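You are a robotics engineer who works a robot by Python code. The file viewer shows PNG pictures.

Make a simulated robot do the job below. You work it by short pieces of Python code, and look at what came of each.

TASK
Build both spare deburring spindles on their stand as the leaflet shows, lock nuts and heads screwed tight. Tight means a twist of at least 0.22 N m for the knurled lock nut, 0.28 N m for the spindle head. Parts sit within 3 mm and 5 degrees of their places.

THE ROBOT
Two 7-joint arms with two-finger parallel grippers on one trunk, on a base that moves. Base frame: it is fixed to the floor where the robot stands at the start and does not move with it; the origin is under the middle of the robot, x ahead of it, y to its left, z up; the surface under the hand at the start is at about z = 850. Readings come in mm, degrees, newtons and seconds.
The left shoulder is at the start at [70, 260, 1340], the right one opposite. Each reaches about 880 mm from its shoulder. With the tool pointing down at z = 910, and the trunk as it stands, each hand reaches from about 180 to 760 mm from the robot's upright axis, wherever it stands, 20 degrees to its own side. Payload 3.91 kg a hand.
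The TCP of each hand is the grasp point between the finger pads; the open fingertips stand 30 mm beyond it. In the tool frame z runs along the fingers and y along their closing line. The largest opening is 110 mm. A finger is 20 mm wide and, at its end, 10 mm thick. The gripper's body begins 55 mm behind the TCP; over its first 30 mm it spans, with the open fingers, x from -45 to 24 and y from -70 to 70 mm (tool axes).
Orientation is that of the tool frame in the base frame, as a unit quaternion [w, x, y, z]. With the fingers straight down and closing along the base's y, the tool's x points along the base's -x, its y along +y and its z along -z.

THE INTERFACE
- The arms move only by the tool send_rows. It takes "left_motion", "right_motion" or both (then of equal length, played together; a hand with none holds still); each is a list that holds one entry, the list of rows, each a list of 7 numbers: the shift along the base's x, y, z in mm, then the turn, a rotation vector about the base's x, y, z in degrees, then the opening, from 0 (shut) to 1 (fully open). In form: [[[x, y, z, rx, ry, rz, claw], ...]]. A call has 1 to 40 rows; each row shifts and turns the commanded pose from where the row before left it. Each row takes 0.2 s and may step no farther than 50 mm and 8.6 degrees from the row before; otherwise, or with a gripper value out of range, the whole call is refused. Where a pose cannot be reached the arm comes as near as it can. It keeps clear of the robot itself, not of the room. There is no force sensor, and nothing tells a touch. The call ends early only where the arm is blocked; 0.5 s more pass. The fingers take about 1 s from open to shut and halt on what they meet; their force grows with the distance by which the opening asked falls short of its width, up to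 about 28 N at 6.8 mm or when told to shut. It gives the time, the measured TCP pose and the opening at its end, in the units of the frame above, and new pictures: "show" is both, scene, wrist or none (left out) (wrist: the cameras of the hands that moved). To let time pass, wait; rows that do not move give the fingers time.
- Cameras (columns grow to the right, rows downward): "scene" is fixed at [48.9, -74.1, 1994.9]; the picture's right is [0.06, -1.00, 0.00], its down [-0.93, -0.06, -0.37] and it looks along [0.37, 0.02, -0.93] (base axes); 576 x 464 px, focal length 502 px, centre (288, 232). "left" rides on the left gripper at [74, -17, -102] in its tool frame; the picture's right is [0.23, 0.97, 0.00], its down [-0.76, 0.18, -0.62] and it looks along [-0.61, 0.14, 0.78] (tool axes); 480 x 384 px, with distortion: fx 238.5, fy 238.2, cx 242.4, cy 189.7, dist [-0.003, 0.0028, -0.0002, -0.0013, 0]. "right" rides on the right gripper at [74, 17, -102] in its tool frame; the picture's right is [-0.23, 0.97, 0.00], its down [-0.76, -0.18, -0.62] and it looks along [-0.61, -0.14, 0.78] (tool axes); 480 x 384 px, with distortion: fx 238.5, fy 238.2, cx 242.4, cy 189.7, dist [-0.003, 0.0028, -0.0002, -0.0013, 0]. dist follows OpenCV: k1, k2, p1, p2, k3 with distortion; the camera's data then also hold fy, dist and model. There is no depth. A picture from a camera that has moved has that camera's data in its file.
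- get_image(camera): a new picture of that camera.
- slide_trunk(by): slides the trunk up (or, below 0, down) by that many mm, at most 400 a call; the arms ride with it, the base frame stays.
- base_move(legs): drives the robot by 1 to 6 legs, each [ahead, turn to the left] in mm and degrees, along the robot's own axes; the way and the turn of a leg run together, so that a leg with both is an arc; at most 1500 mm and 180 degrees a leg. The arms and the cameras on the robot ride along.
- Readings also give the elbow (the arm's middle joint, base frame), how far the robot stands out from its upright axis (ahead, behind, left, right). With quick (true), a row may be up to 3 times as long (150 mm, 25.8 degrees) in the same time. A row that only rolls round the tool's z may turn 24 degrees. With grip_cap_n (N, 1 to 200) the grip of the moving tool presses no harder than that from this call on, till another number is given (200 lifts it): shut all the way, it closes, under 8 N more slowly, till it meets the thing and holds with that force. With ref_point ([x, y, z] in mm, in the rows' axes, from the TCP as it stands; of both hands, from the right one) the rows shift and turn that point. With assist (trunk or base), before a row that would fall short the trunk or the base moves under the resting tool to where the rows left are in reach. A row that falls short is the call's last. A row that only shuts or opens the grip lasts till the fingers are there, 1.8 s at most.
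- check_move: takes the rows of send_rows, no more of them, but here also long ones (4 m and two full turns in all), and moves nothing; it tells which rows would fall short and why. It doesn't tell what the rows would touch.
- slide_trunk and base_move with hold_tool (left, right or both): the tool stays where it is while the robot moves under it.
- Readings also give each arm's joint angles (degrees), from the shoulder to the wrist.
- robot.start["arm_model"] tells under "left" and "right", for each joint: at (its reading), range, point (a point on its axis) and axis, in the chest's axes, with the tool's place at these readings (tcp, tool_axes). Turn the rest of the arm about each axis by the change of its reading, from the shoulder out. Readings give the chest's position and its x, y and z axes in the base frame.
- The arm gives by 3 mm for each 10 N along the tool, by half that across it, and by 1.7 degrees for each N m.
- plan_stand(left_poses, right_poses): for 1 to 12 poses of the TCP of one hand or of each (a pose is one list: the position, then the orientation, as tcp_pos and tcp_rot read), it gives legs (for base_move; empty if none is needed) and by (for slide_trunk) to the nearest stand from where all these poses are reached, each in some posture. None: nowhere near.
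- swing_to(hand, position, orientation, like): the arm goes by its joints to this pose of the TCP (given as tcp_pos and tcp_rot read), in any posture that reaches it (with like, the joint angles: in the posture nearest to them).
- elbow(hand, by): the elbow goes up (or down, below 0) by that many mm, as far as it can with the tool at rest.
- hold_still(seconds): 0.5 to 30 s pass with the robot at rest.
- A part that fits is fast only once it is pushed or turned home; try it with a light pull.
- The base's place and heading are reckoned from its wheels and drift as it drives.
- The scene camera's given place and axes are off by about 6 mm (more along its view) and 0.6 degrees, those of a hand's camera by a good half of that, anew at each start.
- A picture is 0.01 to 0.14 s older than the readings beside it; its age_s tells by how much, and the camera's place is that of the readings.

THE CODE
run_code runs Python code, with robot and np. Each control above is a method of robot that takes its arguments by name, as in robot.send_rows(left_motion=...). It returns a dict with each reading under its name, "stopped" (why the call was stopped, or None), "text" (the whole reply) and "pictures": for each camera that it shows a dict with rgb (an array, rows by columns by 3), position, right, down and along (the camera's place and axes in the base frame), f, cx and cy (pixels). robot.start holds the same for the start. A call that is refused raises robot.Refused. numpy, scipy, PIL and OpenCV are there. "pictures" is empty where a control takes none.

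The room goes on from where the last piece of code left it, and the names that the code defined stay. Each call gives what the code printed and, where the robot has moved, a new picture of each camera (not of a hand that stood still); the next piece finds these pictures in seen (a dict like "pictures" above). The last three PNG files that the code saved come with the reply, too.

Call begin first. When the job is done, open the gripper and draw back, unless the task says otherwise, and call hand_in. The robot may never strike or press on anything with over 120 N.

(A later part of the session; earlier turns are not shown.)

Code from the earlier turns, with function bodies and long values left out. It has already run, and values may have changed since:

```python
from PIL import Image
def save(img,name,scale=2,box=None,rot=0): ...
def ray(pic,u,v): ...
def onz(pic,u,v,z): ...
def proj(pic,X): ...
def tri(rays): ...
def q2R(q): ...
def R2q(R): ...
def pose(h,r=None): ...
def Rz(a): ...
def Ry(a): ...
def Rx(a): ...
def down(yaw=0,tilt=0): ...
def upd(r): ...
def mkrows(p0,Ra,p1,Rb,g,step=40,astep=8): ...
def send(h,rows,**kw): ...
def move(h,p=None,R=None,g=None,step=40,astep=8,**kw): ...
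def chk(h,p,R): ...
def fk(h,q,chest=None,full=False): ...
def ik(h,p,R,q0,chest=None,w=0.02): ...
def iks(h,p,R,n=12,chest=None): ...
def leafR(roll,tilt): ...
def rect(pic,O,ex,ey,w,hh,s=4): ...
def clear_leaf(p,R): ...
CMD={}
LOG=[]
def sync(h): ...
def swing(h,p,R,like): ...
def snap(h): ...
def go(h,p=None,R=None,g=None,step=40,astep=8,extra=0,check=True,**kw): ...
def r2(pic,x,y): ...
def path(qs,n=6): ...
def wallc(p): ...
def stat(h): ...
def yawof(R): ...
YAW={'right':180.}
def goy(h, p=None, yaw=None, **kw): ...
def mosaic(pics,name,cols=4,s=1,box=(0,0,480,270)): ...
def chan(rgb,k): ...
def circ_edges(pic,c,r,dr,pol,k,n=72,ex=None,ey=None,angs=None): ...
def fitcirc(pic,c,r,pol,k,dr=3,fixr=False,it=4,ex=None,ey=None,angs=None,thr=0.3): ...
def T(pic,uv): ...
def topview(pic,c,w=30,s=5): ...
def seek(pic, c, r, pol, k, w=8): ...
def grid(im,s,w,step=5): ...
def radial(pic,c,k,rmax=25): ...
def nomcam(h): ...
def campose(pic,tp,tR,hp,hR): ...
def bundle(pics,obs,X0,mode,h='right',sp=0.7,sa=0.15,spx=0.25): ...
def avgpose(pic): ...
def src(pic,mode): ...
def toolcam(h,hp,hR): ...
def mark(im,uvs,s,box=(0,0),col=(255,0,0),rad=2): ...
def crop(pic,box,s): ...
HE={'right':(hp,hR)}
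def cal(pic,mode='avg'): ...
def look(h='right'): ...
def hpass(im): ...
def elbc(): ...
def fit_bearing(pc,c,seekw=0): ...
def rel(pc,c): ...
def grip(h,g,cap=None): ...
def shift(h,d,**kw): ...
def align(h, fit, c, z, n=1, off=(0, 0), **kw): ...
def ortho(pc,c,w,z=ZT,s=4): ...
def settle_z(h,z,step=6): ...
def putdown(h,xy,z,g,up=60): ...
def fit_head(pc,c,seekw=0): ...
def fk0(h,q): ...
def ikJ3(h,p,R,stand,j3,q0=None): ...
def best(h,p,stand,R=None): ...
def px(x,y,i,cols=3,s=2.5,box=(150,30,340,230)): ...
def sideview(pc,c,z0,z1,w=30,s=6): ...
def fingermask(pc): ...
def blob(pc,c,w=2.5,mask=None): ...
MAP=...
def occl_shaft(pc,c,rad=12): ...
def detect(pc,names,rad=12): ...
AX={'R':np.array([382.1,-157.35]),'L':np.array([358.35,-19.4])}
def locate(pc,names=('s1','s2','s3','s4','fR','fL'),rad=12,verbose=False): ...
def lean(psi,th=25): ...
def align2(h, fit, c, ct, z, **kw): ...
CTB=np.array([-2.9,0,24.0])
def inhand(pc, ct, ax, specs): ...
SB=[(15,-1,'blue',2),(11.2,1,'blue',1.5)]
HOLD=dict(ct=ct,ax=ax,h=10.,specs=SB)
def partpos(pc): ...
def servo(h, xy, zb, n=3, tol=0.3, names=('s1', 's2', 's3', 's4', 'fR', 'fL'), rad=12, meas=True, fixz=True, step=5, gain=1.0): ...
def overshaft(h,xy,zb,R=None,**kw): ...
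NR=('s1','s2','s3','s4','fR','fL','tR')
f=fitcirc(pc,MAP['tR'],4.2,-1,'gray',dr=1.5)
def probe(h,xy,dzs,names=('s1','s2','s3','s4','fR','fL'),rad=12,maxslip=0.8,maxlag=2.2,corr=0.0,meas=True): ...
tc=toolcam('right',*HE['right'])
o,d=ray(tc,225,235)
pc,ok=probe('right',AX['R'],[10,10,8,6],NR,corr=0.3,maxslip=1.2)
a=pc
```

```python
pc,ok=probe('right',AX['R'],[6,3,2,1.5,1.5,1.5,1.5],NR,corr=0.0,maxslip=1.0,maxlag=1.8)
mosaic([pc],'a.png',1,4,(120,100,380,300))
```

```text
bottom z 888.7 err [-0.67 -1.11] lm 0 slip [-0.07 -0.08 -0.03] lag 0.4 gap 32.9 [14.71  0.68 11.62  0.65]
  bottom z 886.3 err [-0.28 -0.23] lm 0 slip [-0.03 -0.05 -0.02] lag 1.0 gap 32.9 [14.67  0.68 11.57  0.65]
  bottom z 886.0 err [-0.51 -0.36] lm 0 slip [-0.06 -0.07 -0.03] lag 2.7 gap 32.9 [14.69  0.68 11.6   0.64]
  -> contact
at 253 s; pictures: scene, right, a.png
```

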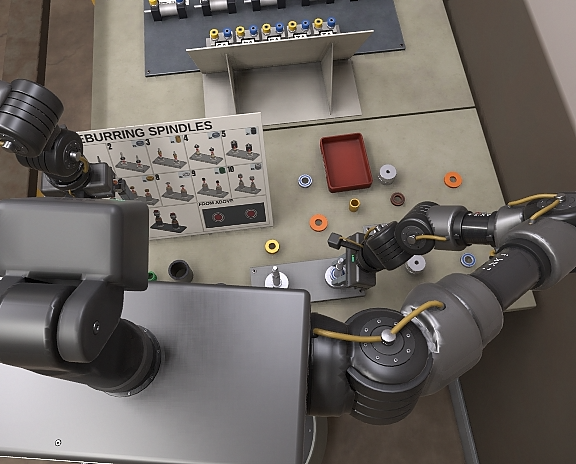

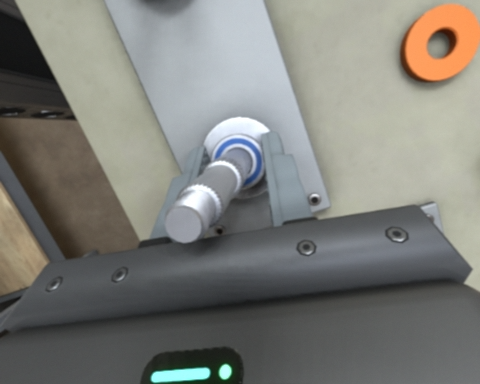

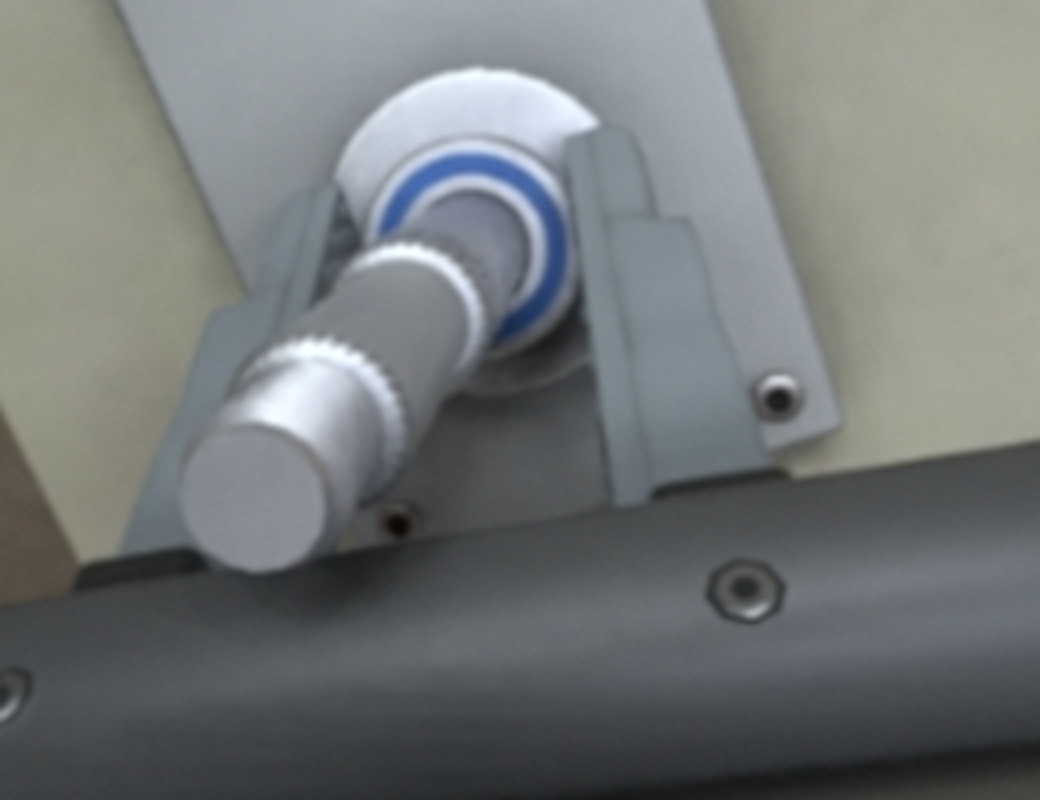

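```python
def tipz(pc,t):
    # height of the held part's underside, from the tip's bearing in the picture
    c=onz(pc,*proj(pc,MAP[t])[0],MAP[t][2]); c,_=seek(pc,c,4.1,-1,'gray',w=3); f=fitcirc(pc,c,4.1,0,'gray',dr=1.0); return f['uv'],f['r'],f['n']
for p in LOG[-4:]:
    q=cal(p); print(q['cmd'][0][2],partpos(q)[2]-10,tipz(q,'tR'))
for i in range(3):
    shift('right',[0,0,-1.5],check=False); q=look(); print(q['cmd'][0][2],partpos(q)[2]-10,tipz(q,'tR'),inhand(q,HOLD['ct'],HOLD['ax'],SB)[0]-HOLD['ct'],'lag',q['P']-q['cmd'][0])
    if q['P'][2]-q['cmd'][0][2]>6: break
```

```text
925.7537353064795 894.3243826962129 (array([195.8 , 210.75]), np.float64(4.0066916079666015), np.float64(0.8333333333333334))
919.7537353064795 888.7155782190545 (array([186.09, 219.36]), np.float64(4.26000310746784), np.float64(0.7638888888888888))
916.7537353064795 886.3391237755288 (array([181.66, 223.46]), np.float64(4.393403201374012), np.float64(0.7083333333333334))
914.7537353064795 886.0324184109047 (array([182.21, 223.89]), np.float64(4.3296681388324325), np.float64(0.7083333333333334))
  !! off by [0.31 1.11 5.55] [-0.01 -0.05  0.24]
913.2537353064795 885.9908607476414 (array([182.04, 223.56]), np.float64(4.357090728285498), np.float64(0.6944444444444444)) [-0.04 -0.05 -0.02] lag [1.09 0.48 5.53]
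  !! off by [0.31 1.11 6.95] [ 0.24 -0.15  0.3 ]
911.7537353064795 886.0539613099188 (array([183.03, 222.87]), np.float64(4.303945232889556), np.float64(0.7361111111111112)) [-0.07 -0.07 -0.03] lag [0.82 0.83 7.06]
at 254 s; pictures: scene
```

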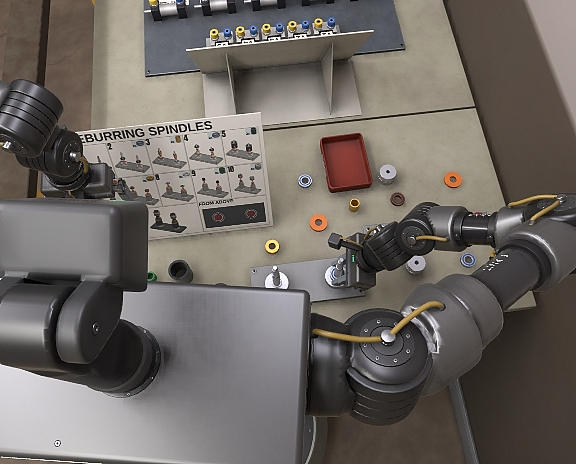

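```python
shift('right',[0,0,4.5],check=False); a=look(); print(partpos(a),inhand(a,HOLD['ct'],HOLD['ax'],SB))
grip('right',0.45); b=look(); print(partpos(b),inhand(b,HOLD['ct'],HOLD['ax'],SB))
shift('right',[0,0,135],step=15); stat('right')
go('right',[382,-157,1050],down(270)); YAW['right']=270
V=[]
for p,y in [([382,-157,1000],270),([382,-157,960],270),([382,-157,960],180),([420,-157,950],180)]:
    goy('right',p,y); V.append(locate(look(),('s1','s2','s3','s4'),verbose=True))
goy('right',[420,-157,1050])
for pc in V:
    for z in (892,896):
        print(z,fit_bearing(pc,np.r_[AX['R'],z]))
mosaic([a,b],'a.png',2,4,(150,90,330,230))
mosaic([sideview(pc,AX['R'],840,940,35,6) for pc in V[1:]],'b.png',3)
```

```text
[ 381.63 -158.06  896.42] (array([-3.5 , -0.2 , 23.52]), array([14.7 ,  0.68, 11.62,  0.65]))
[ 380.88 -158.97  894.41] (array([-3.44,  0.24, 23.55]), array([14.8 ,  0.68, 11.67,  0.64]))
right [ 380.4 -165.6 1052.3] z [ 0.    0.43 -0.91] yaw -89.8 gap 49.1 J [87.3, 60.7, -119.0, 134.2, -43.5, -11.5, -118.6] elb-wall 69 cz 1408.9
  !! off by [1.4 2.9 3.3] [0.   0.   0.16]
   loc ['s1', 's3', 's4'] [-0.61 -0.25  0.3  -0.   -0.01 -0.06] res px 0.17
   loc ['s1', 's3'] [ 0.25  0.02 -0.13 -0.02 -0.01 -0.05] res px 0.08
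892 (array([ 381.28, -158.71,  892.  ]), (np.float64(15.13), np.float64(11.61), np.float64(0.75), np.float64(0.74)))
896 (array([ 381.68, -157.3 ,  896.  ]), (np.float64(14.85), np.float64(11.39), np.float64(0.75), np.float64(0.74)))
892 (array([ 381.07, -159.55,  892.  ]), (np.float64(15.09), np.float64(11.7), np.float64(0.76), np.float64(0.71)))
896 (array([ 381.59, -157.75,  896.  ]), (np.float64(14.74), np.float64(11.43), np.float64(0.76), np.float64(0.71)))
892 (array([ 380.11, -157.54,  892.  ]), (np.float64(15.07), np.float64(11.75), np.float64(0.75), np.float64(0.72)))
896 (array([ 381.86, -158.02,  896.  ]), (np.float64(14.71), np.float64(11.48), np.float64(0.75), np.float64(0.74)))
892 (array([ 379.38, -157.73,  892.  ]), (np.float64(15.11), np.float64(11.72), np.float64(0.74), np.float64(0.76)))
896 (array([ 382.25, -158.27,  896.  ]), (np.float64(14.74), np.float64(11.42), np.float64(0.75), np.float64(0.76)))
at 265 s; pictures: scene, right, a.png, b.png
```

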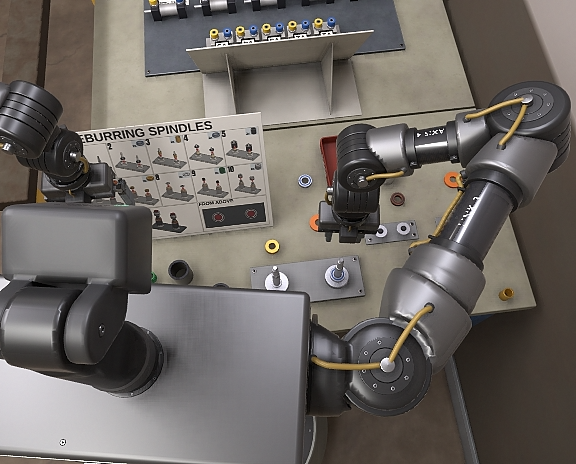

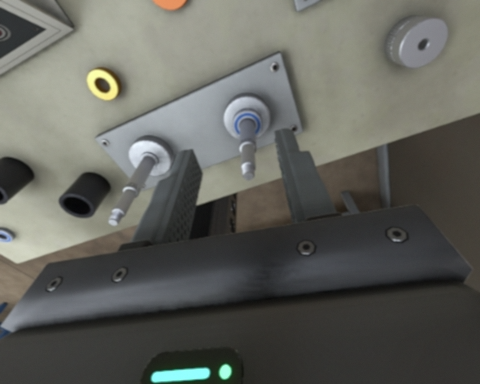

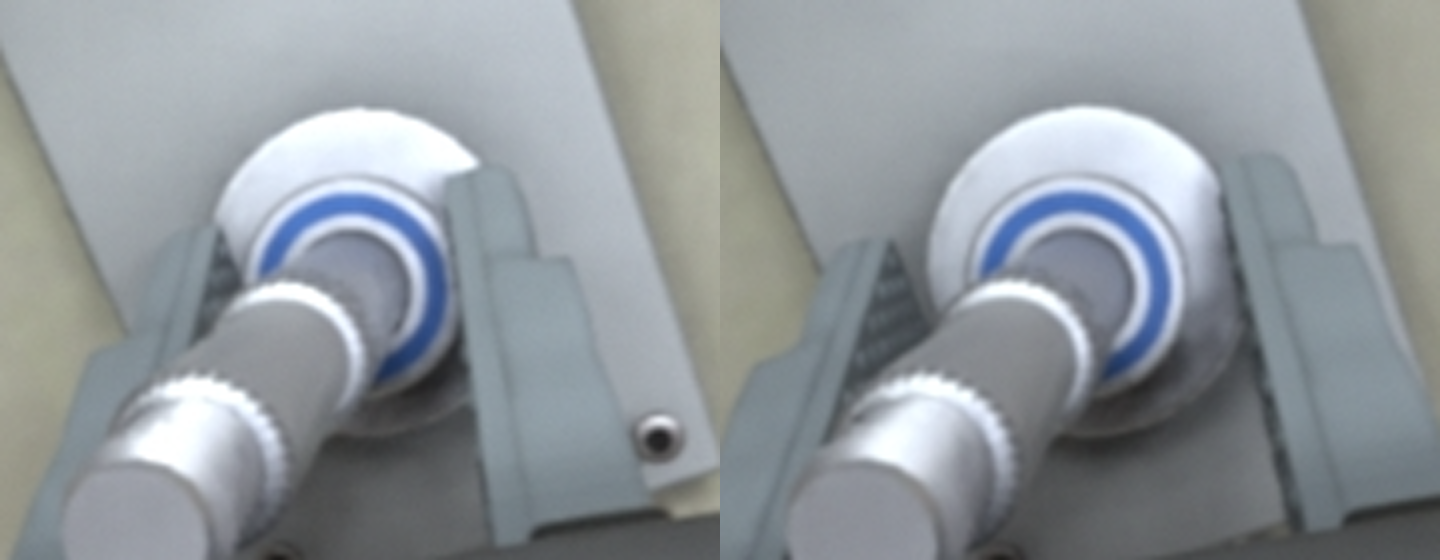

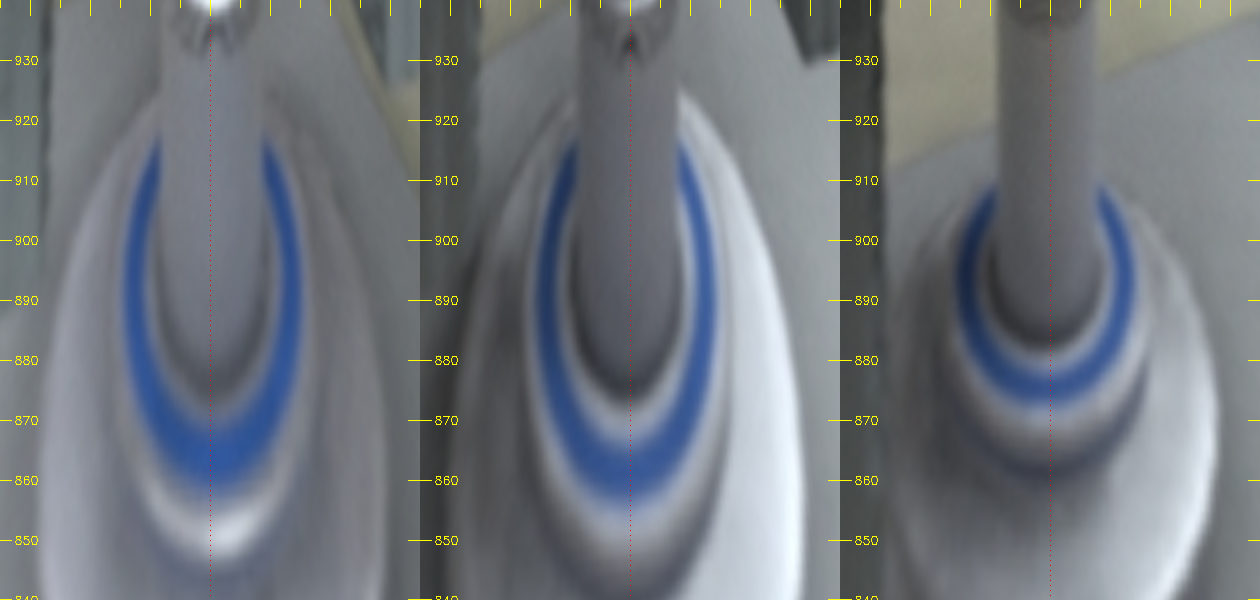

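```python
goy('right',[470,-110,1050],200,g=1)
go('right',[455,-100,960],Rz(10)@Ry(18)@down(180)); stat('right'); a=look()
go('right',[450,-100,920],Rz(10)@Ry(25)@down(180)); stat('right'); b=look()
mosaic([a,b],'a.png',1,3,(0,50,480,250))
mosaic([sideview(b,AX['L'],850,920,40,8),sideview(b,AX['R'],850,920,40,8)],'b.png',2)
print(b['position'])
```

```text
right [455.2 -98.2 961.6] z [-0.31 -0.05 -0.95] yaw -170.1 gap 109.7 J [81.7, 19.7, -119.7, 97.1, -65.7, 5.1, -24.0] elb-wall 253 cz 1409.8
right [450.6 -98.9 921.1] z [-0.42 -0.07 -0.91] yaw -170.1 gap 109.7 J [76.7, 15.1, -122.1, 84.5, -66.1, 12.1, -30.9] elb-wall 283 cz 1409.8
[560.7  -99.88 981.85]
at 268 s; pictures: scene, right, a.png, b.png
```

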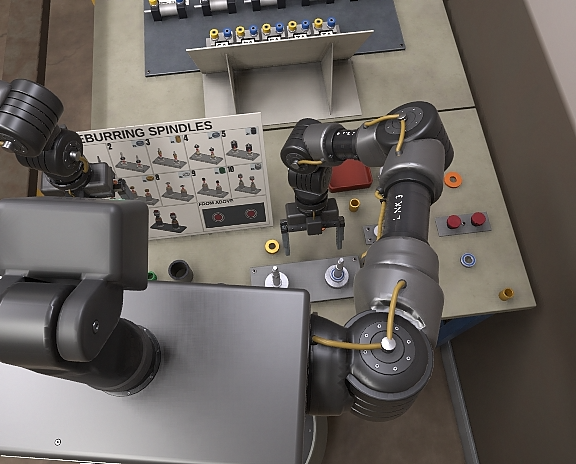

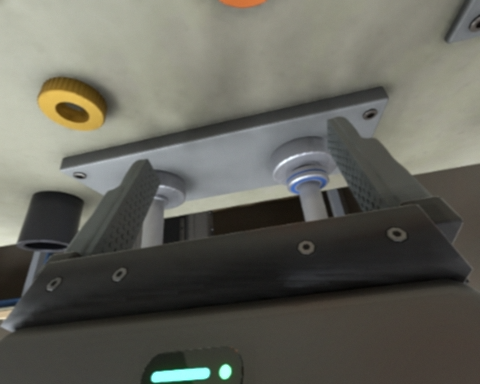

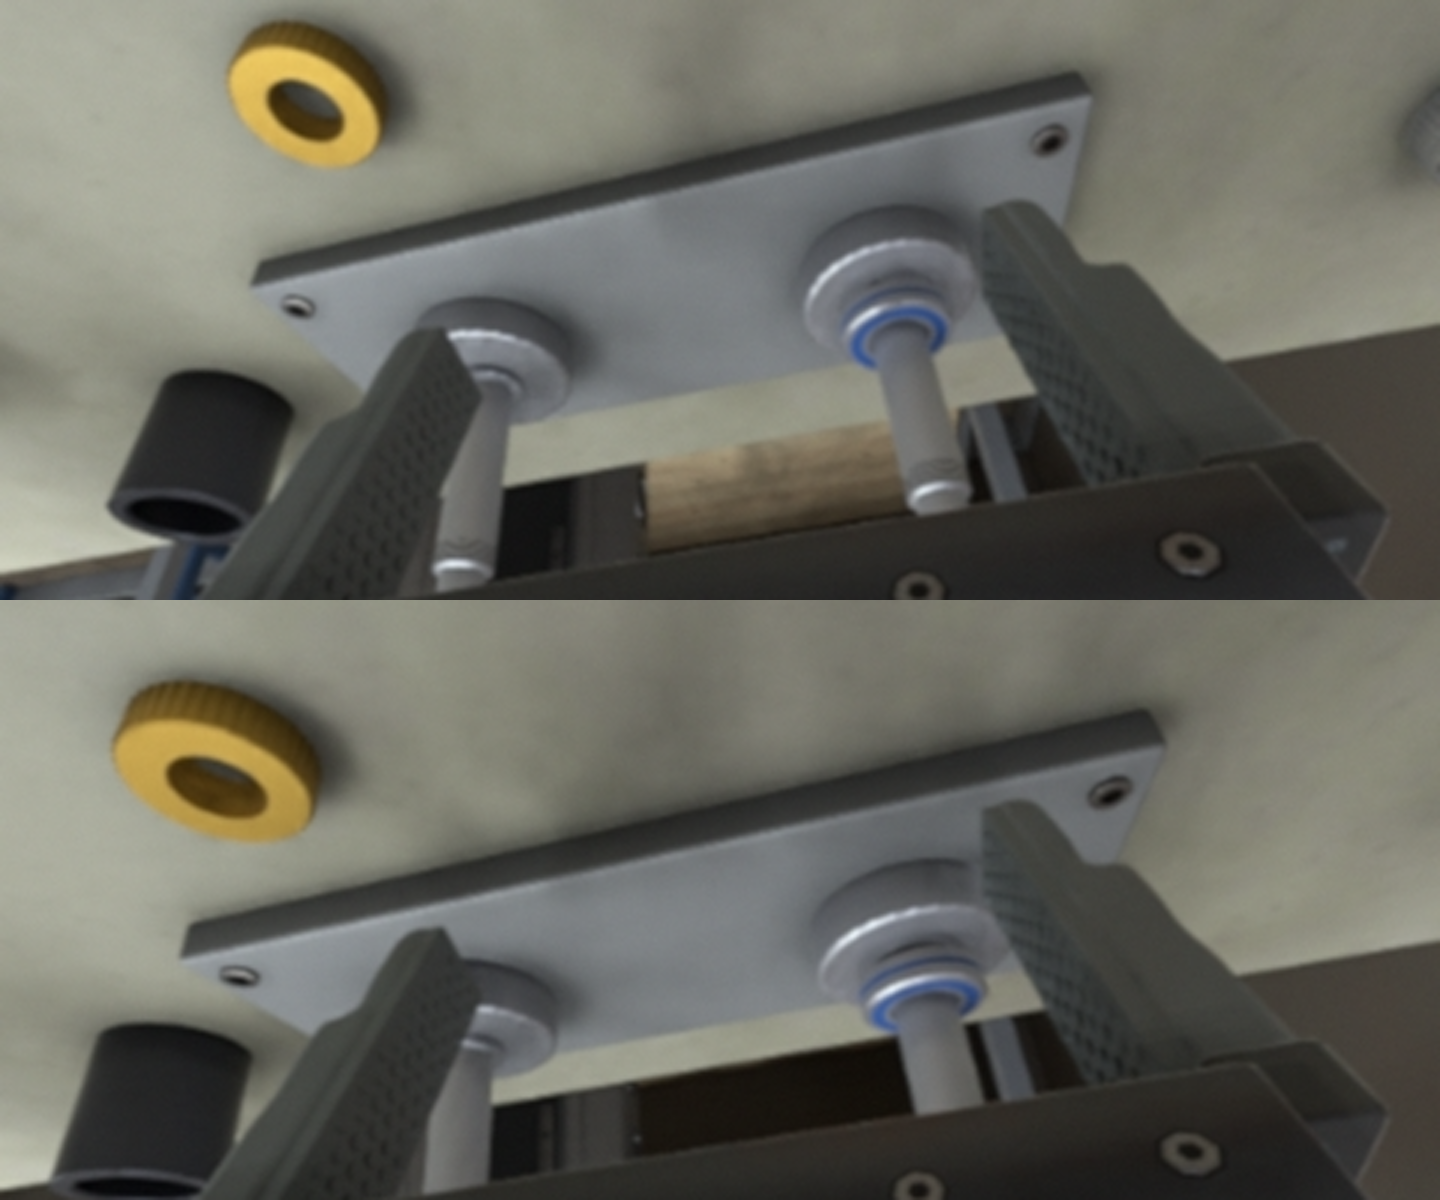

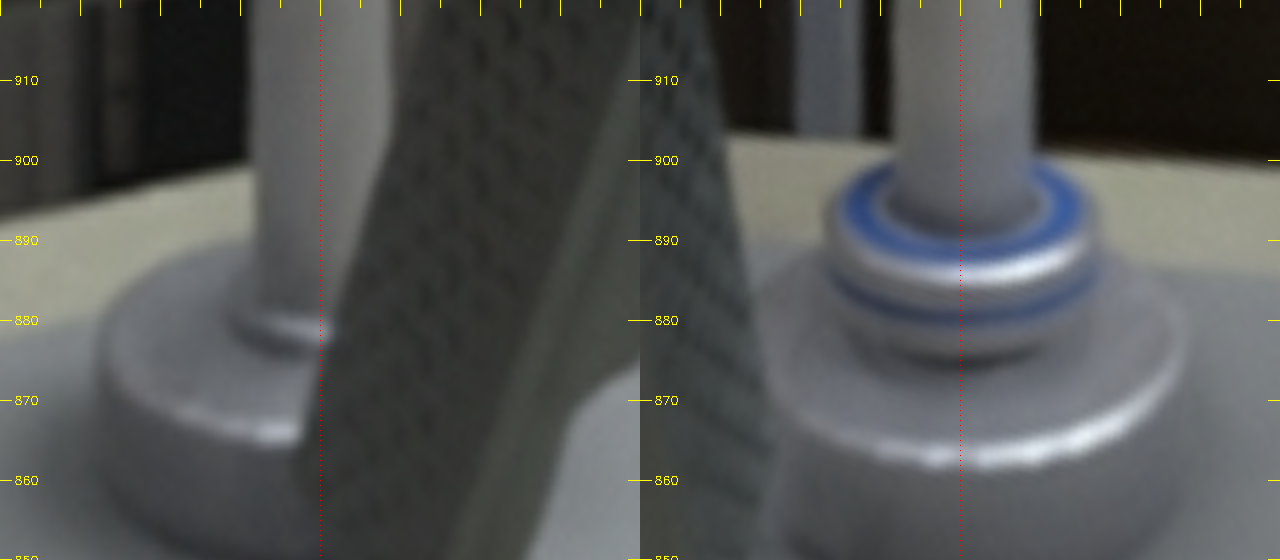

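```python
ZT=851.
go('right',[455,-100,960],Rz(10)@Ry(18)@down(180)); go('right',[480,-110,1030],down(190),g=0.48); YAW['right']=190
goy('right',[560,-120,1010],230); goy('right',[620,-110,990],270); stat('right')
pc=look(); bearA,info=fit_bearing(pc,np.array([636,-77,861.7]),10); print(bearA,info)
Image.fromarray(ortho(pc,[620,-70],121,ZT,4)).save('a.png')
```

```text
right [ 620.4 -108.3  991.2] z [-0. -0. -1.] yaw -90.0 gap 53.0 J [90.6, 15.3, -128.2, 78.4, -52.8, 7.9, -115.5] elb-wall 273 cz 1409.5
[634.89 -75.61 861.7 ] (np.float64(14.84), np.float64(11.4), np.float64(1.0), np.float64(1.0))
at 274 s; pictures: scene, right, a.png
```

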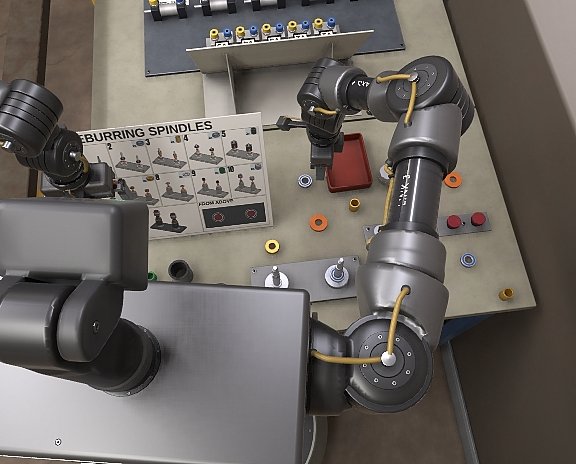

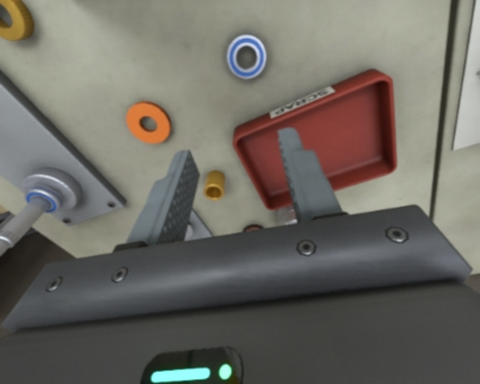

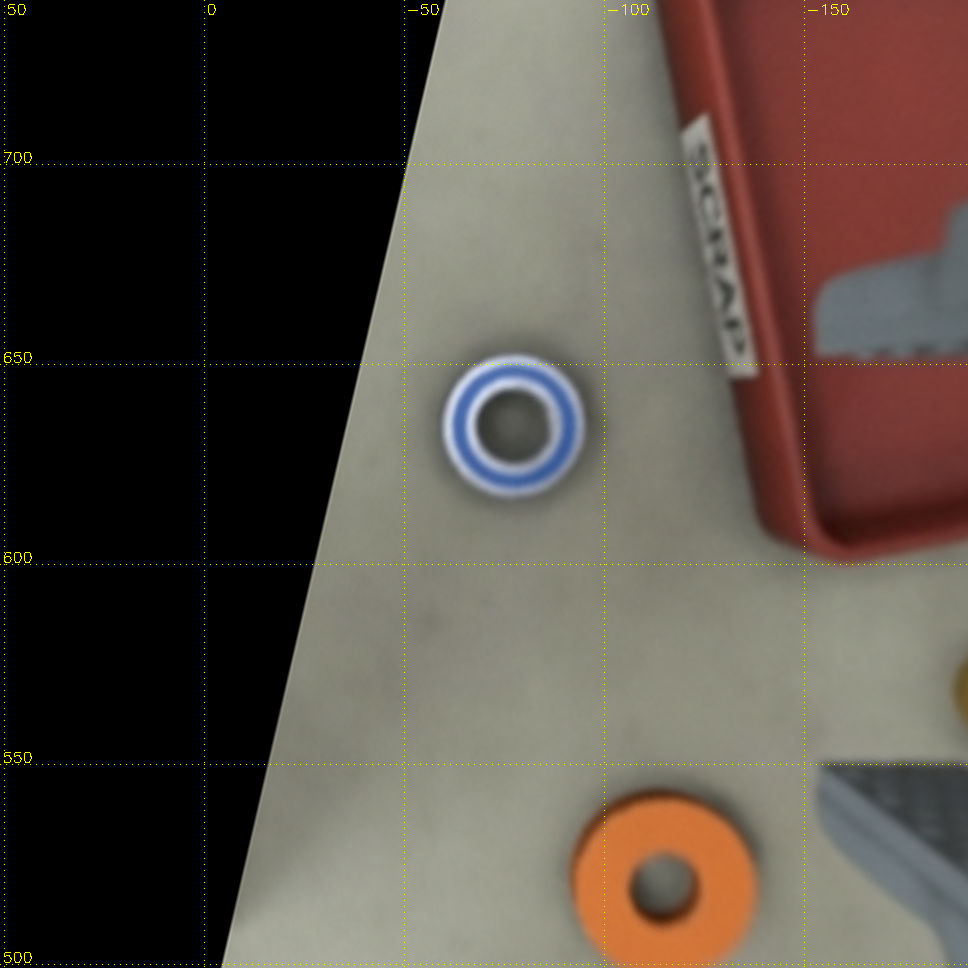

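```python
def pick_lean(c,psi,th=26):
    R=lean(psi,th); off=R@CTB
    go('right',np.r_[c[:2]-off[:2],960],R); go('right',np.r_[c[:2]-off[:2],915],R,step=20); stat('right')
    c=align2('right',lambda pc,c:fit_bearing(pc,c,3),c,CTB,897,step=10)
    c=align2('right',fit_bearing,c,CTB,888,step=5)
    c=align2('right',fit_bearing,c,CTB,884.0,step=3)
    print('gap',grip('right',0))
    pc=look(); c,info=fit_bearing(pc,c); ct=rel(pc,c); ax=pc['R'].T@np.array([0,0,1.]); print(pc['P'],ct,ax,np.array(info))
    shift('right',[0,0,30],step=10); pc2=look(); print(inhand(pc2,ct,ax,SB),pc2['gap'])
    HOLD.update(ct=ct,ax=ax,h=11.,specs=SB)
pick_lean(bearA,270)
shift('right',[0,0,100],step=30)
go('right',[500,-110,1070],lean(230,26)); go('right',[420,-60,1070],lean(160,20)); stat('right')
overshaft('right',AX['L'],1015,lean(110,26)); stat('right')
NL=('s1','s2','s3','s4','fR','fL','tL')
pc=servo('right',AX['L'],1000,names=NL,n=2)
mosaic([pc],'a.png',1,4,(120,60,380,240))
```

```text
right [636.4 -81.5 917. ] z [-0.    0.44 -0.9 ] yaw -89.9 gap 53.0 J [75.9, 21.4, -122.3, 63.9, -30.9, 20.8, -129.2] elb-wall 245 cz 1409.3
  part [635.8  -74.87 861.7 ] shift [  0.21  -0.69 -19.46] [14.7  11.45  1.    1.  ]
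  part [635.53 -75.42 861.7 ] shift [ -0.35  -0.43 -10.13] [14.68 11.49  1.    1.  ]
  part [635.3 -75.1 861.7] shift [-0.59 -0.08 -3.1 ] [14.69 11.31  1.    1.  ]
gap 33.2
[634.77 -82.78 884.15] [-2.89 -0.1  23.56] [ 0.44 -0.   -0.9 ] [14.64 11.31  1.    1.  ]
(array([-2.89, -0.1 , 23.56]), array([14.67,  1.  , 11.32,  1.  ])) 33.2
right [ 419.5  -60.3 1073.6] z [ 0.32 -0.11 -0.94] yaw 160.1 gap 33.2 J [101.8, -2.7, -130.9, 137.9, -70.8, -29.5, 66.7] elb-wall 390 cz 1408.9
right [ 356.   -10.3 1049.4] z [ 0.15 -0.41 -0.9 ] yaw 110.1 gap 33.2 J [98.7, -21.6, -127.5, 126.8, -73.8, -2.5, 122.8] elb-wall 516 cz 1403.9
  bottom z 1016.2 err [0.72 1.44] lm 1 slip [-0.12  0.08 -0.06] [14.56  1.   11.46  1.  ] lag [0.65 1.38 1.18]
  bottom z 999.3 err [-0.24  0.01] lm 1 slip [-0.1   0.06 -0.05] [14.52  1.   11.45  1.  ] lag [0.42 1.39 0.45]
at 289 s; pictures: scene, right, a.png
```

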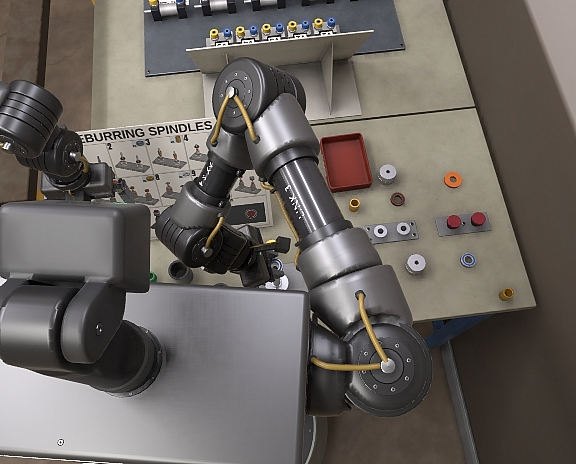

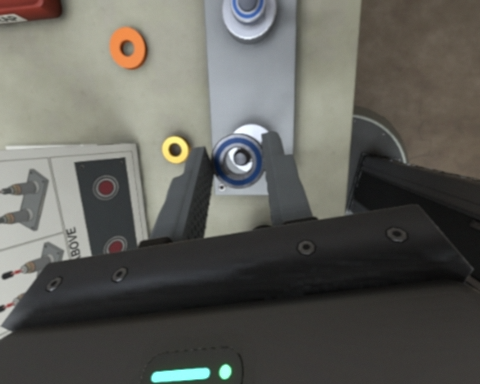

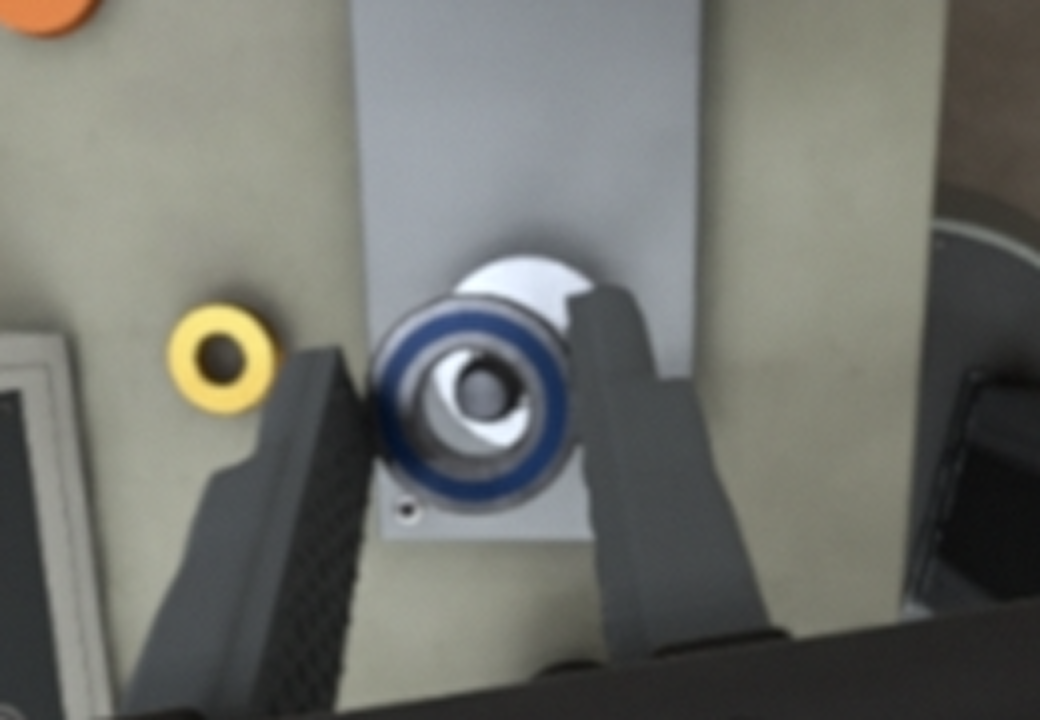

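```python
t=robot.check_move(right_motion=[[[0,0,-6,0,0,0,0]]*20])['text']; print(t)
assert 'every row' in t
shift('right',[0,0,-15],step=5); pc=servo('right',AX['L'],985,names=NL,n=1,tol=0.6)
shift('right',[0,0,-30],step=5); pc=servo('right',AX['L'],954,names=NL,n=3,tol=0.4,gain=0.7)
pc,ok=probe('right',AX['L'],[3,3,3,3,5,8],NL)
if ok: pc,ok=probe('right',AX['L'],[10,10,8,6],NL,corr=0.3,maxslip=1.2)
stat('right')
mosaic([pc],'a.png',1,4,(120,100,380,300))
```

```text
every row is in reach
  bottom z 985.4 err [ 0.05 -0.17] lm 1 slip [-0.13  0.06 -0.06] [14.56  1.   11.47  1.  ] lag [0.71 1.19 1.58]
  bottom z 953.9 err [-0.74 -0.73] lm 0 slip [-0.14  0.01 -0.07] [14.62  0.94 11.48  0.83] lag [-0.09  0.63  0.12]
  bottom z 954.8 err [ 1.04 -0.89] lm 0 slip [-0.11  0.03 -0.05] [14.6   1.   11.47  1.  ] lag [ 1.19 -0.04  0.92]
  bottom z 955.3 err [0.87 0.09] lm 0 slip [-0.15  0.02 -0.07] [14.6   1.   11.54  0.93] lag [1.74 0.31 2.18]
  bottom z 953.3 err [-0.69 -0.27] lm 0 slip [-0.13  0.01 -0.06] [14.62  0.97 11.51  0.86] lag [0.78 0.02 1.48]
  bottom z 950.3 err [-0.89  0.62] lm 0 slip [-0.14  0.01 -0.07] lag 0.0 gap 33.2 [14.6   0.9  11.51  0.81]
  bottom z 947.5 err [ 0.06 -0.83] lm 0 slip [-0.16 -0.   -0.08] lag 0.2 gap 33.2 [14.61  0.86 11.55  0.78]
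  bottom z 944.6 err [-0.12 -0.74] lm 0 slip [-0.12  0.03 -0.06] lag 0.3 gap 33.2 [14.62  0.83 11.48  0.76]
  bottom z 941.2 err [0.35 0.06] lm 0 slip [-0.12 -0.01 -0.06] lag -0.1 gap 33.2 [14.61  0.82 11.49  0.75]
  bottom z 936.5 err [0.27 0.5 ] lm 0 slip [-0.09  0.03 -0.04] lag 0.2 gap 33.2 [14.59  0.78 11.47  0.74]
  bottom z 927.7 err [0.24 0.68] lm 0 slip [-0.1   0.07 -0.05] lag -0.6 gap 33.2 [14.59  0.75 11.46  0.72]
  bottom z 918.7 err [ 0.34 -0.23] lm 0 slip [-0.1   0.02 -0.05] lag 1.1 gap 33.2 [14.59  0.75 11.48  0.72]
  bottom z 908.5 err [0.11 0.51] lm 0 slip [-0.11  0.09 -0.05] lag 0.8 gap 33.2 [14.57  0.69 11.46  0.65]
  bottom z 901.1 err [ 0.37 -0.16] lm 0 slip [-0.12  0.06 -0.06] lag 1.4 gap 33.2 [14.6   0.69 11.52  0.64]
  bottom z 894.7 err [-0.25 -0.22] lm 0 slip [-0.13  0.04 -0.06] lag 1.0 gap 33.2 [14.6   0.69 11.56  0.65]
right [354.9 -12.9 928.2] z [ 0.15 -0.41 -0.9 ] yaw 110.4 gap 33.2 J [78.8, -20.7, -138.4, 108.8, -75.9, -14.9, 113.3] elb-wall 509 cz 1402.5
at 300 s; pictures: scene, right, a.png
```

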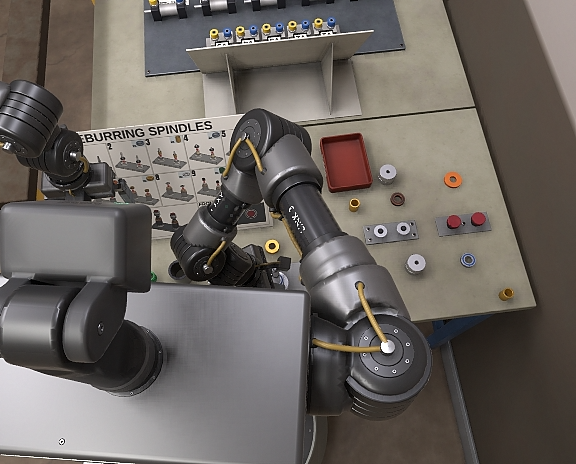

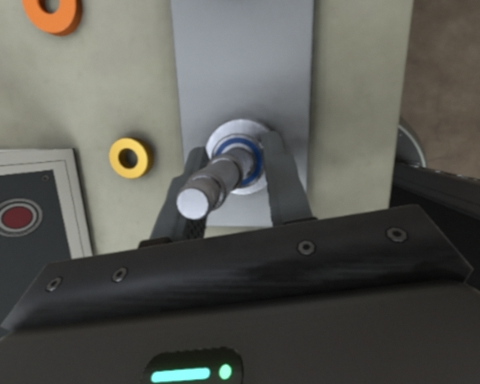

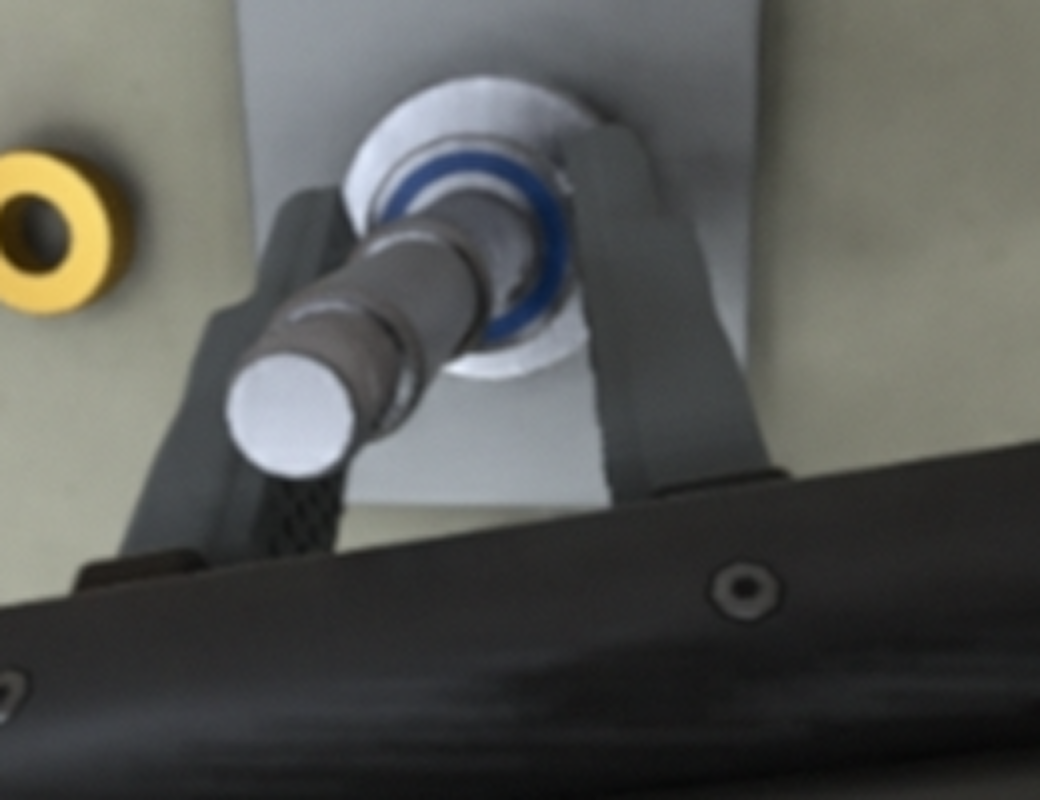

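```python
pc,ok=probe('right',AX['L'],[6,3,2,1.5,1.5,1.5,1.5],NL,corr=0.0,maxslip=1.0,maxlag=3.5)
shift('right',[0,0,3.5],check=False); grip('right',0.45)
shift('right',[0,0,135],step=15); stat('right')
go('right',[375,-20,1050],down(150)); YAW['right']=150
goy('right',[400,-20,1050],180); pc=locate(look(),('s1','s2','s3','s4'),verbose=True)
for z in (892,895,898): print(z,fit_bearing(pc,np.r_[AX['L'],z]))
goy('right',[540,-190,1040],180); goy('right',[560,-200,960],180); a=look()
goy('right',[570,-200,930],120); b=look()
spA,e=tri([ray(q,*fitcirc(q,seek(q,np.array([570,-198,880.]),12,-1,'yellow',w=8)[0],12,-1,'yellow',dr=2)['uv']) for q in (a,b)]); print(spA,e)
mosaic([crop(a,(150,50,330,200),4),crop(b,(150,50,330,200),4)],'a.png',2)
```

```text
bottom z 889.2 err [-0.26 -0.2 ] lm 0 slip [-0.11  0.06 -0.05] lag 0.5 gap 33.2 [14.57  0.67 11.52  0.65]
  bottom z 887.0 err [-0.53 -0.17] lm 0 slip [-0.11  0.04 -0.05] lag 1.3 gap 33.2 [14.58  0.68 11.52  0.65]
  bottom z 885.0 err [-0.24 -0.73] lm 0 slip [-0.13  0.04 -0.06] lag 1.3 gap 33.2 [14.59  0.68 11.53  0.65]
  !! off by [ 1.55 -0.33  4.61] [ 0.05 -0.24  0.29]
  bottom z 885.1 err [-0.23 -0.74] lm 0 slip [-0.13  0.04 -0.06] lag 2.8 gap 33.2 [14.61  0.68 11.53  0.65]
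  !! off by [ 1.55 -0.23  6.11] [-0.08 -0.43  0.32]
  bottom z 885.4 err [-0.05 -0.73] lm 0 slip [-0.13  0.02 -0.06] lag 4.7 gap 33.2 [14.63  0.69 11.52  0.65]
  -> contact
right [ 351.9  -12.  1053.5] z [ 0.16 -0.41 -0.9 ] yaw 110.1 gap 49.1 J [96.7, -21.1, -126.2, 127.3, -76.8, -3.1, 124.0] elb-wall 512 cz 1408.7
   loc ['s3', 's4'] [-0.17  0.13  0.1   0.01  0.02 -0.01] res px 0.09
892 (array([356.79, -19.45, 892.  ]), (np.float64(15.21), np.float64(11.16), np.float64(0.75), np.float64(0.75)))
895 (array([358.13, -19.67, 895.  ]), (np.float64(15.03), np.float64(11.03), np.float64(0.75), np.float64(0.76)))
898 (array([359.47, -19.89, 898.  ]), (np.float64(14.86), np.float64(10.91), np.float64(0.75), np.float64(0.76)))
[ 569.12 -198.63  881.39] [0.056572423401999083, 0.05657242340191058]
at 314 s; pictures: scene, right, a.png
```

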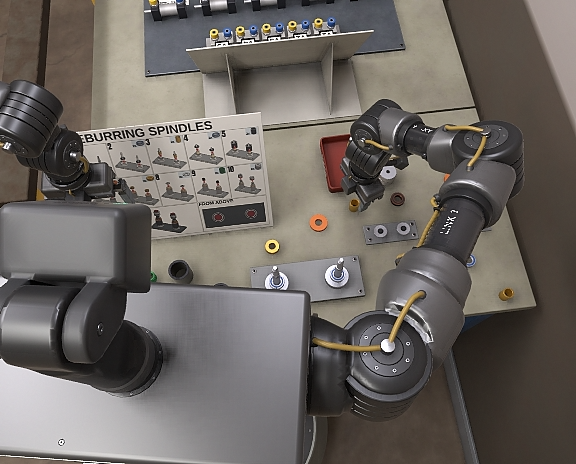

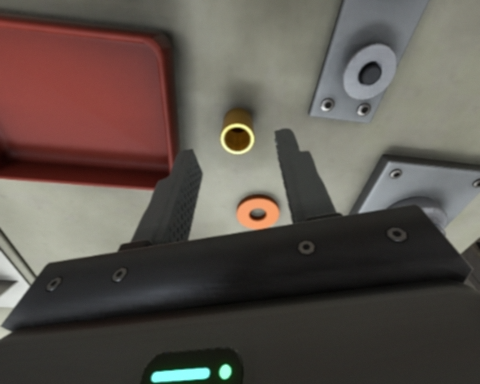

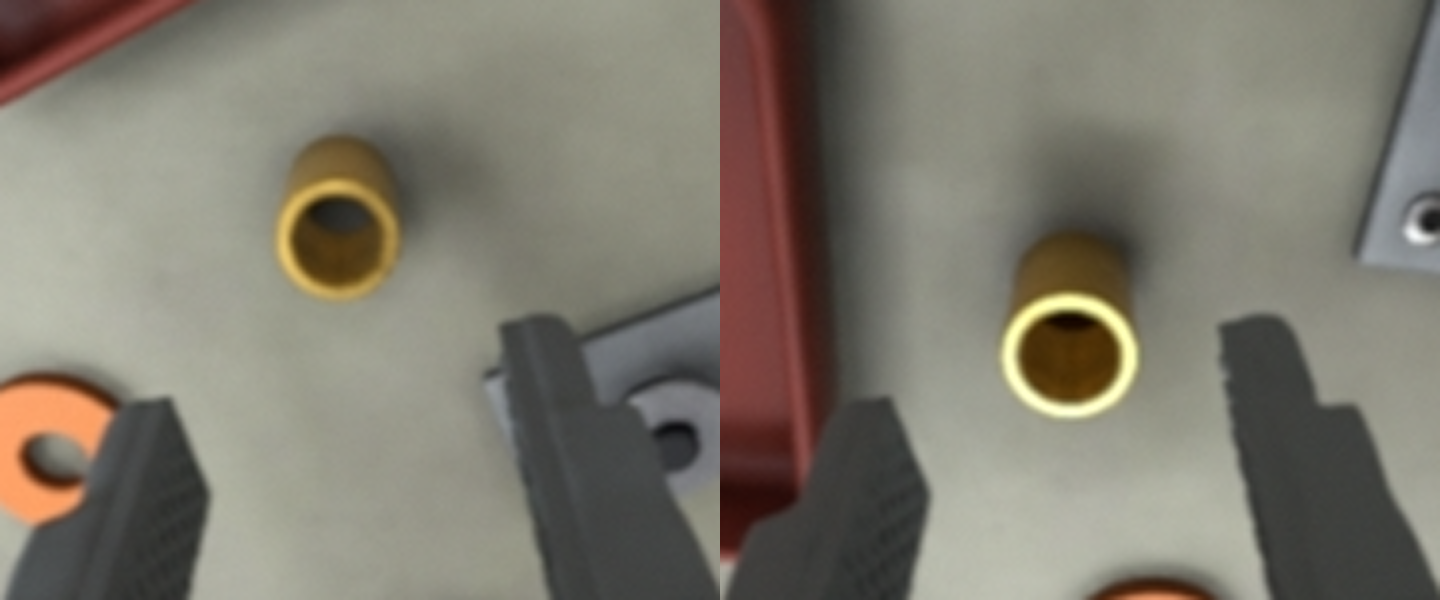

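```python
_chan=chan
def chan(rgb,k):
    if k=='r': return rgb[...,0].astype(float)
    if k=='g': return rgb[...,1].astype(float)
    return _chan(rgb,k)
def mkfit(specs):
    def fit(pc,c,seekw=3):
        r,pol,k,dr=specs[0]
        if seekw: c,_=seek(pc,c,r,pol,k,w=seekw)
        fs=[f for f in (fitcirc(pc,c,r,pol,k,dr=dr) for r,pol,k,dr in specs) if f is not None]
        w=np.array([f['n']**6 for f in fs]); return sum(wi*f['c'] for wi,f in zip(w,fs))/w.sum(),np.array([[f['r'],f['n']] for f in fs]).ravel()
    return fit
SS=[(9,1,'r',1.3),(11.9,-1,'r',1.3)]; fit_sp=mkfit(SS)
rs=[ray(q,*proj(q,fit_sp(q,spA)[0])[0]) for q in (a,b)]; spA=tri(rs)[0]; print(spA,fit_sp(a,spA),fit_sp(b,spA))
def pick(c,specs,yaw,depth,hgt,g,h='right',hover=25,cap=None,seekw=4):
    # c: centre of the part's top; depth: how far the fingertips go below that top
    fit=mkfit(specs); c=np.array(c,float); zt=c[2]+30
    goy(h,[c[0],c[1],zt+hover],yaw,g=g); stat(h)
    c=align(h,lambda pc,c:fit(pc,c,seekw),c,zt+5,step=12)
    c=align(h,fit,c,zt-depth+2.5,step=6)
    c=align(h,fit,c,zt-depth,step=3)
    gp=grip(h,0,cap); pc=look(h); c,info=fit(pc,c); ct=rel(pc,c); ax=pc['R'].T@np.array([0,0,1.])
    print('gap',gp,'TCP',pc['P'],'ct',ct,'ax',ax.round(3),info)
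    shift(h,[0,0,30],step=10); pc2=look(h); c2,info=inhand(pc2,ct,ax,specs); print('lifted',c2,info,pc2['gap'])
    HOLD.update(ct=c2,ax=np.array([0,0,-1.]),h=hgt,specs=specs); return pc,pc2
goy('right',[569,-199,945])
a,b=pick([spA[0],spA[1],881.3],SS,180,10,30,0.38)
goy('right',[540,-170,1075]); overshaft('right',AX['L'],1005); stat('right')
SC=('s1','s2','s3','s4')
pc=servo('right',AX['L'],1000,names=SC,n=3,tol=0.4,gain=0.7)
mosaic([b,pc],'a.png',2,4,(150,70,330,230))
```

```text
[ 569.06 -198.58  881.45] (array([ 568.96, -198.52,  881.45]), array([ 8.95,  1.  , 11.53,  0.94])) (array([ 569.15, -198.66,  881.45]), array([ 9.08,  1.  , 11.71,  1.  ]))
right [ 570.7 -198.8  938.1] z [ 0.  0. -1.] yaw -180.0 gap 42.0 J [83.2, 30.3, -123.6, 86.1, -52.7, -3.4, -34.4] elb-wall 189 cz 1404.7
  part [ 569.33 -199.4   881.3 ] shift [ -0.36  -0.65 -21.51] [ 8.97  1.   11.43  0.64]
  part [ 568.32 -198.15  881.3 ] shift [  0.39   0.36 -12.85] [ 9.14  0.99 11.5   0.74]
  part [ 569.17 -198.54  881.3 ] shift [ 0.75 -1.09 -1.25] [ 9.2   1.   11.32  0.71]
gap 23.2 TCP [ 569.52 -198.94  902.29] ct [-0.65 -0.36 21.  ] ax [-0. -0. -1.] [ 9.27  0.79 11.44  0.72]
lifted [-0.66 -0.4  21.  ] [ 9.23  0.71 11.55  0.53] 23.2
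right [ 357.9  -19.8 1055.4] z [-0.  0. -1.] yaw -180.0 gap 23.2 J [90.3, 7.3, -115.3, 135.6, -71.4, -17.5, 34.6] elb-wall 330 cz 1410.4
  bottom z 1004.7 err [-1.43 -0.75] lm 2 slip [-0.37 -0.01  0.  ] [ 9.11  0.46 11.43  0.65] lag [-1.38 -0.82 -0.33]
  bottom z 1000.5 err [0.02 0.99] lm 2 slip [-0.37 -0.01  0.  ] [ 9.47  0.43 11.41  0.65] lag [-0.92  0.4   0.19]
  bottom z 1000.5 err [0.3 0.1] lm 2 slip [-0.37  0.02  0.  ] [ 9.26  0.5  11.4   0.62] lag [-0.64  0.21  0.71]
at 326 s; pictures: scene, right, a.png
```

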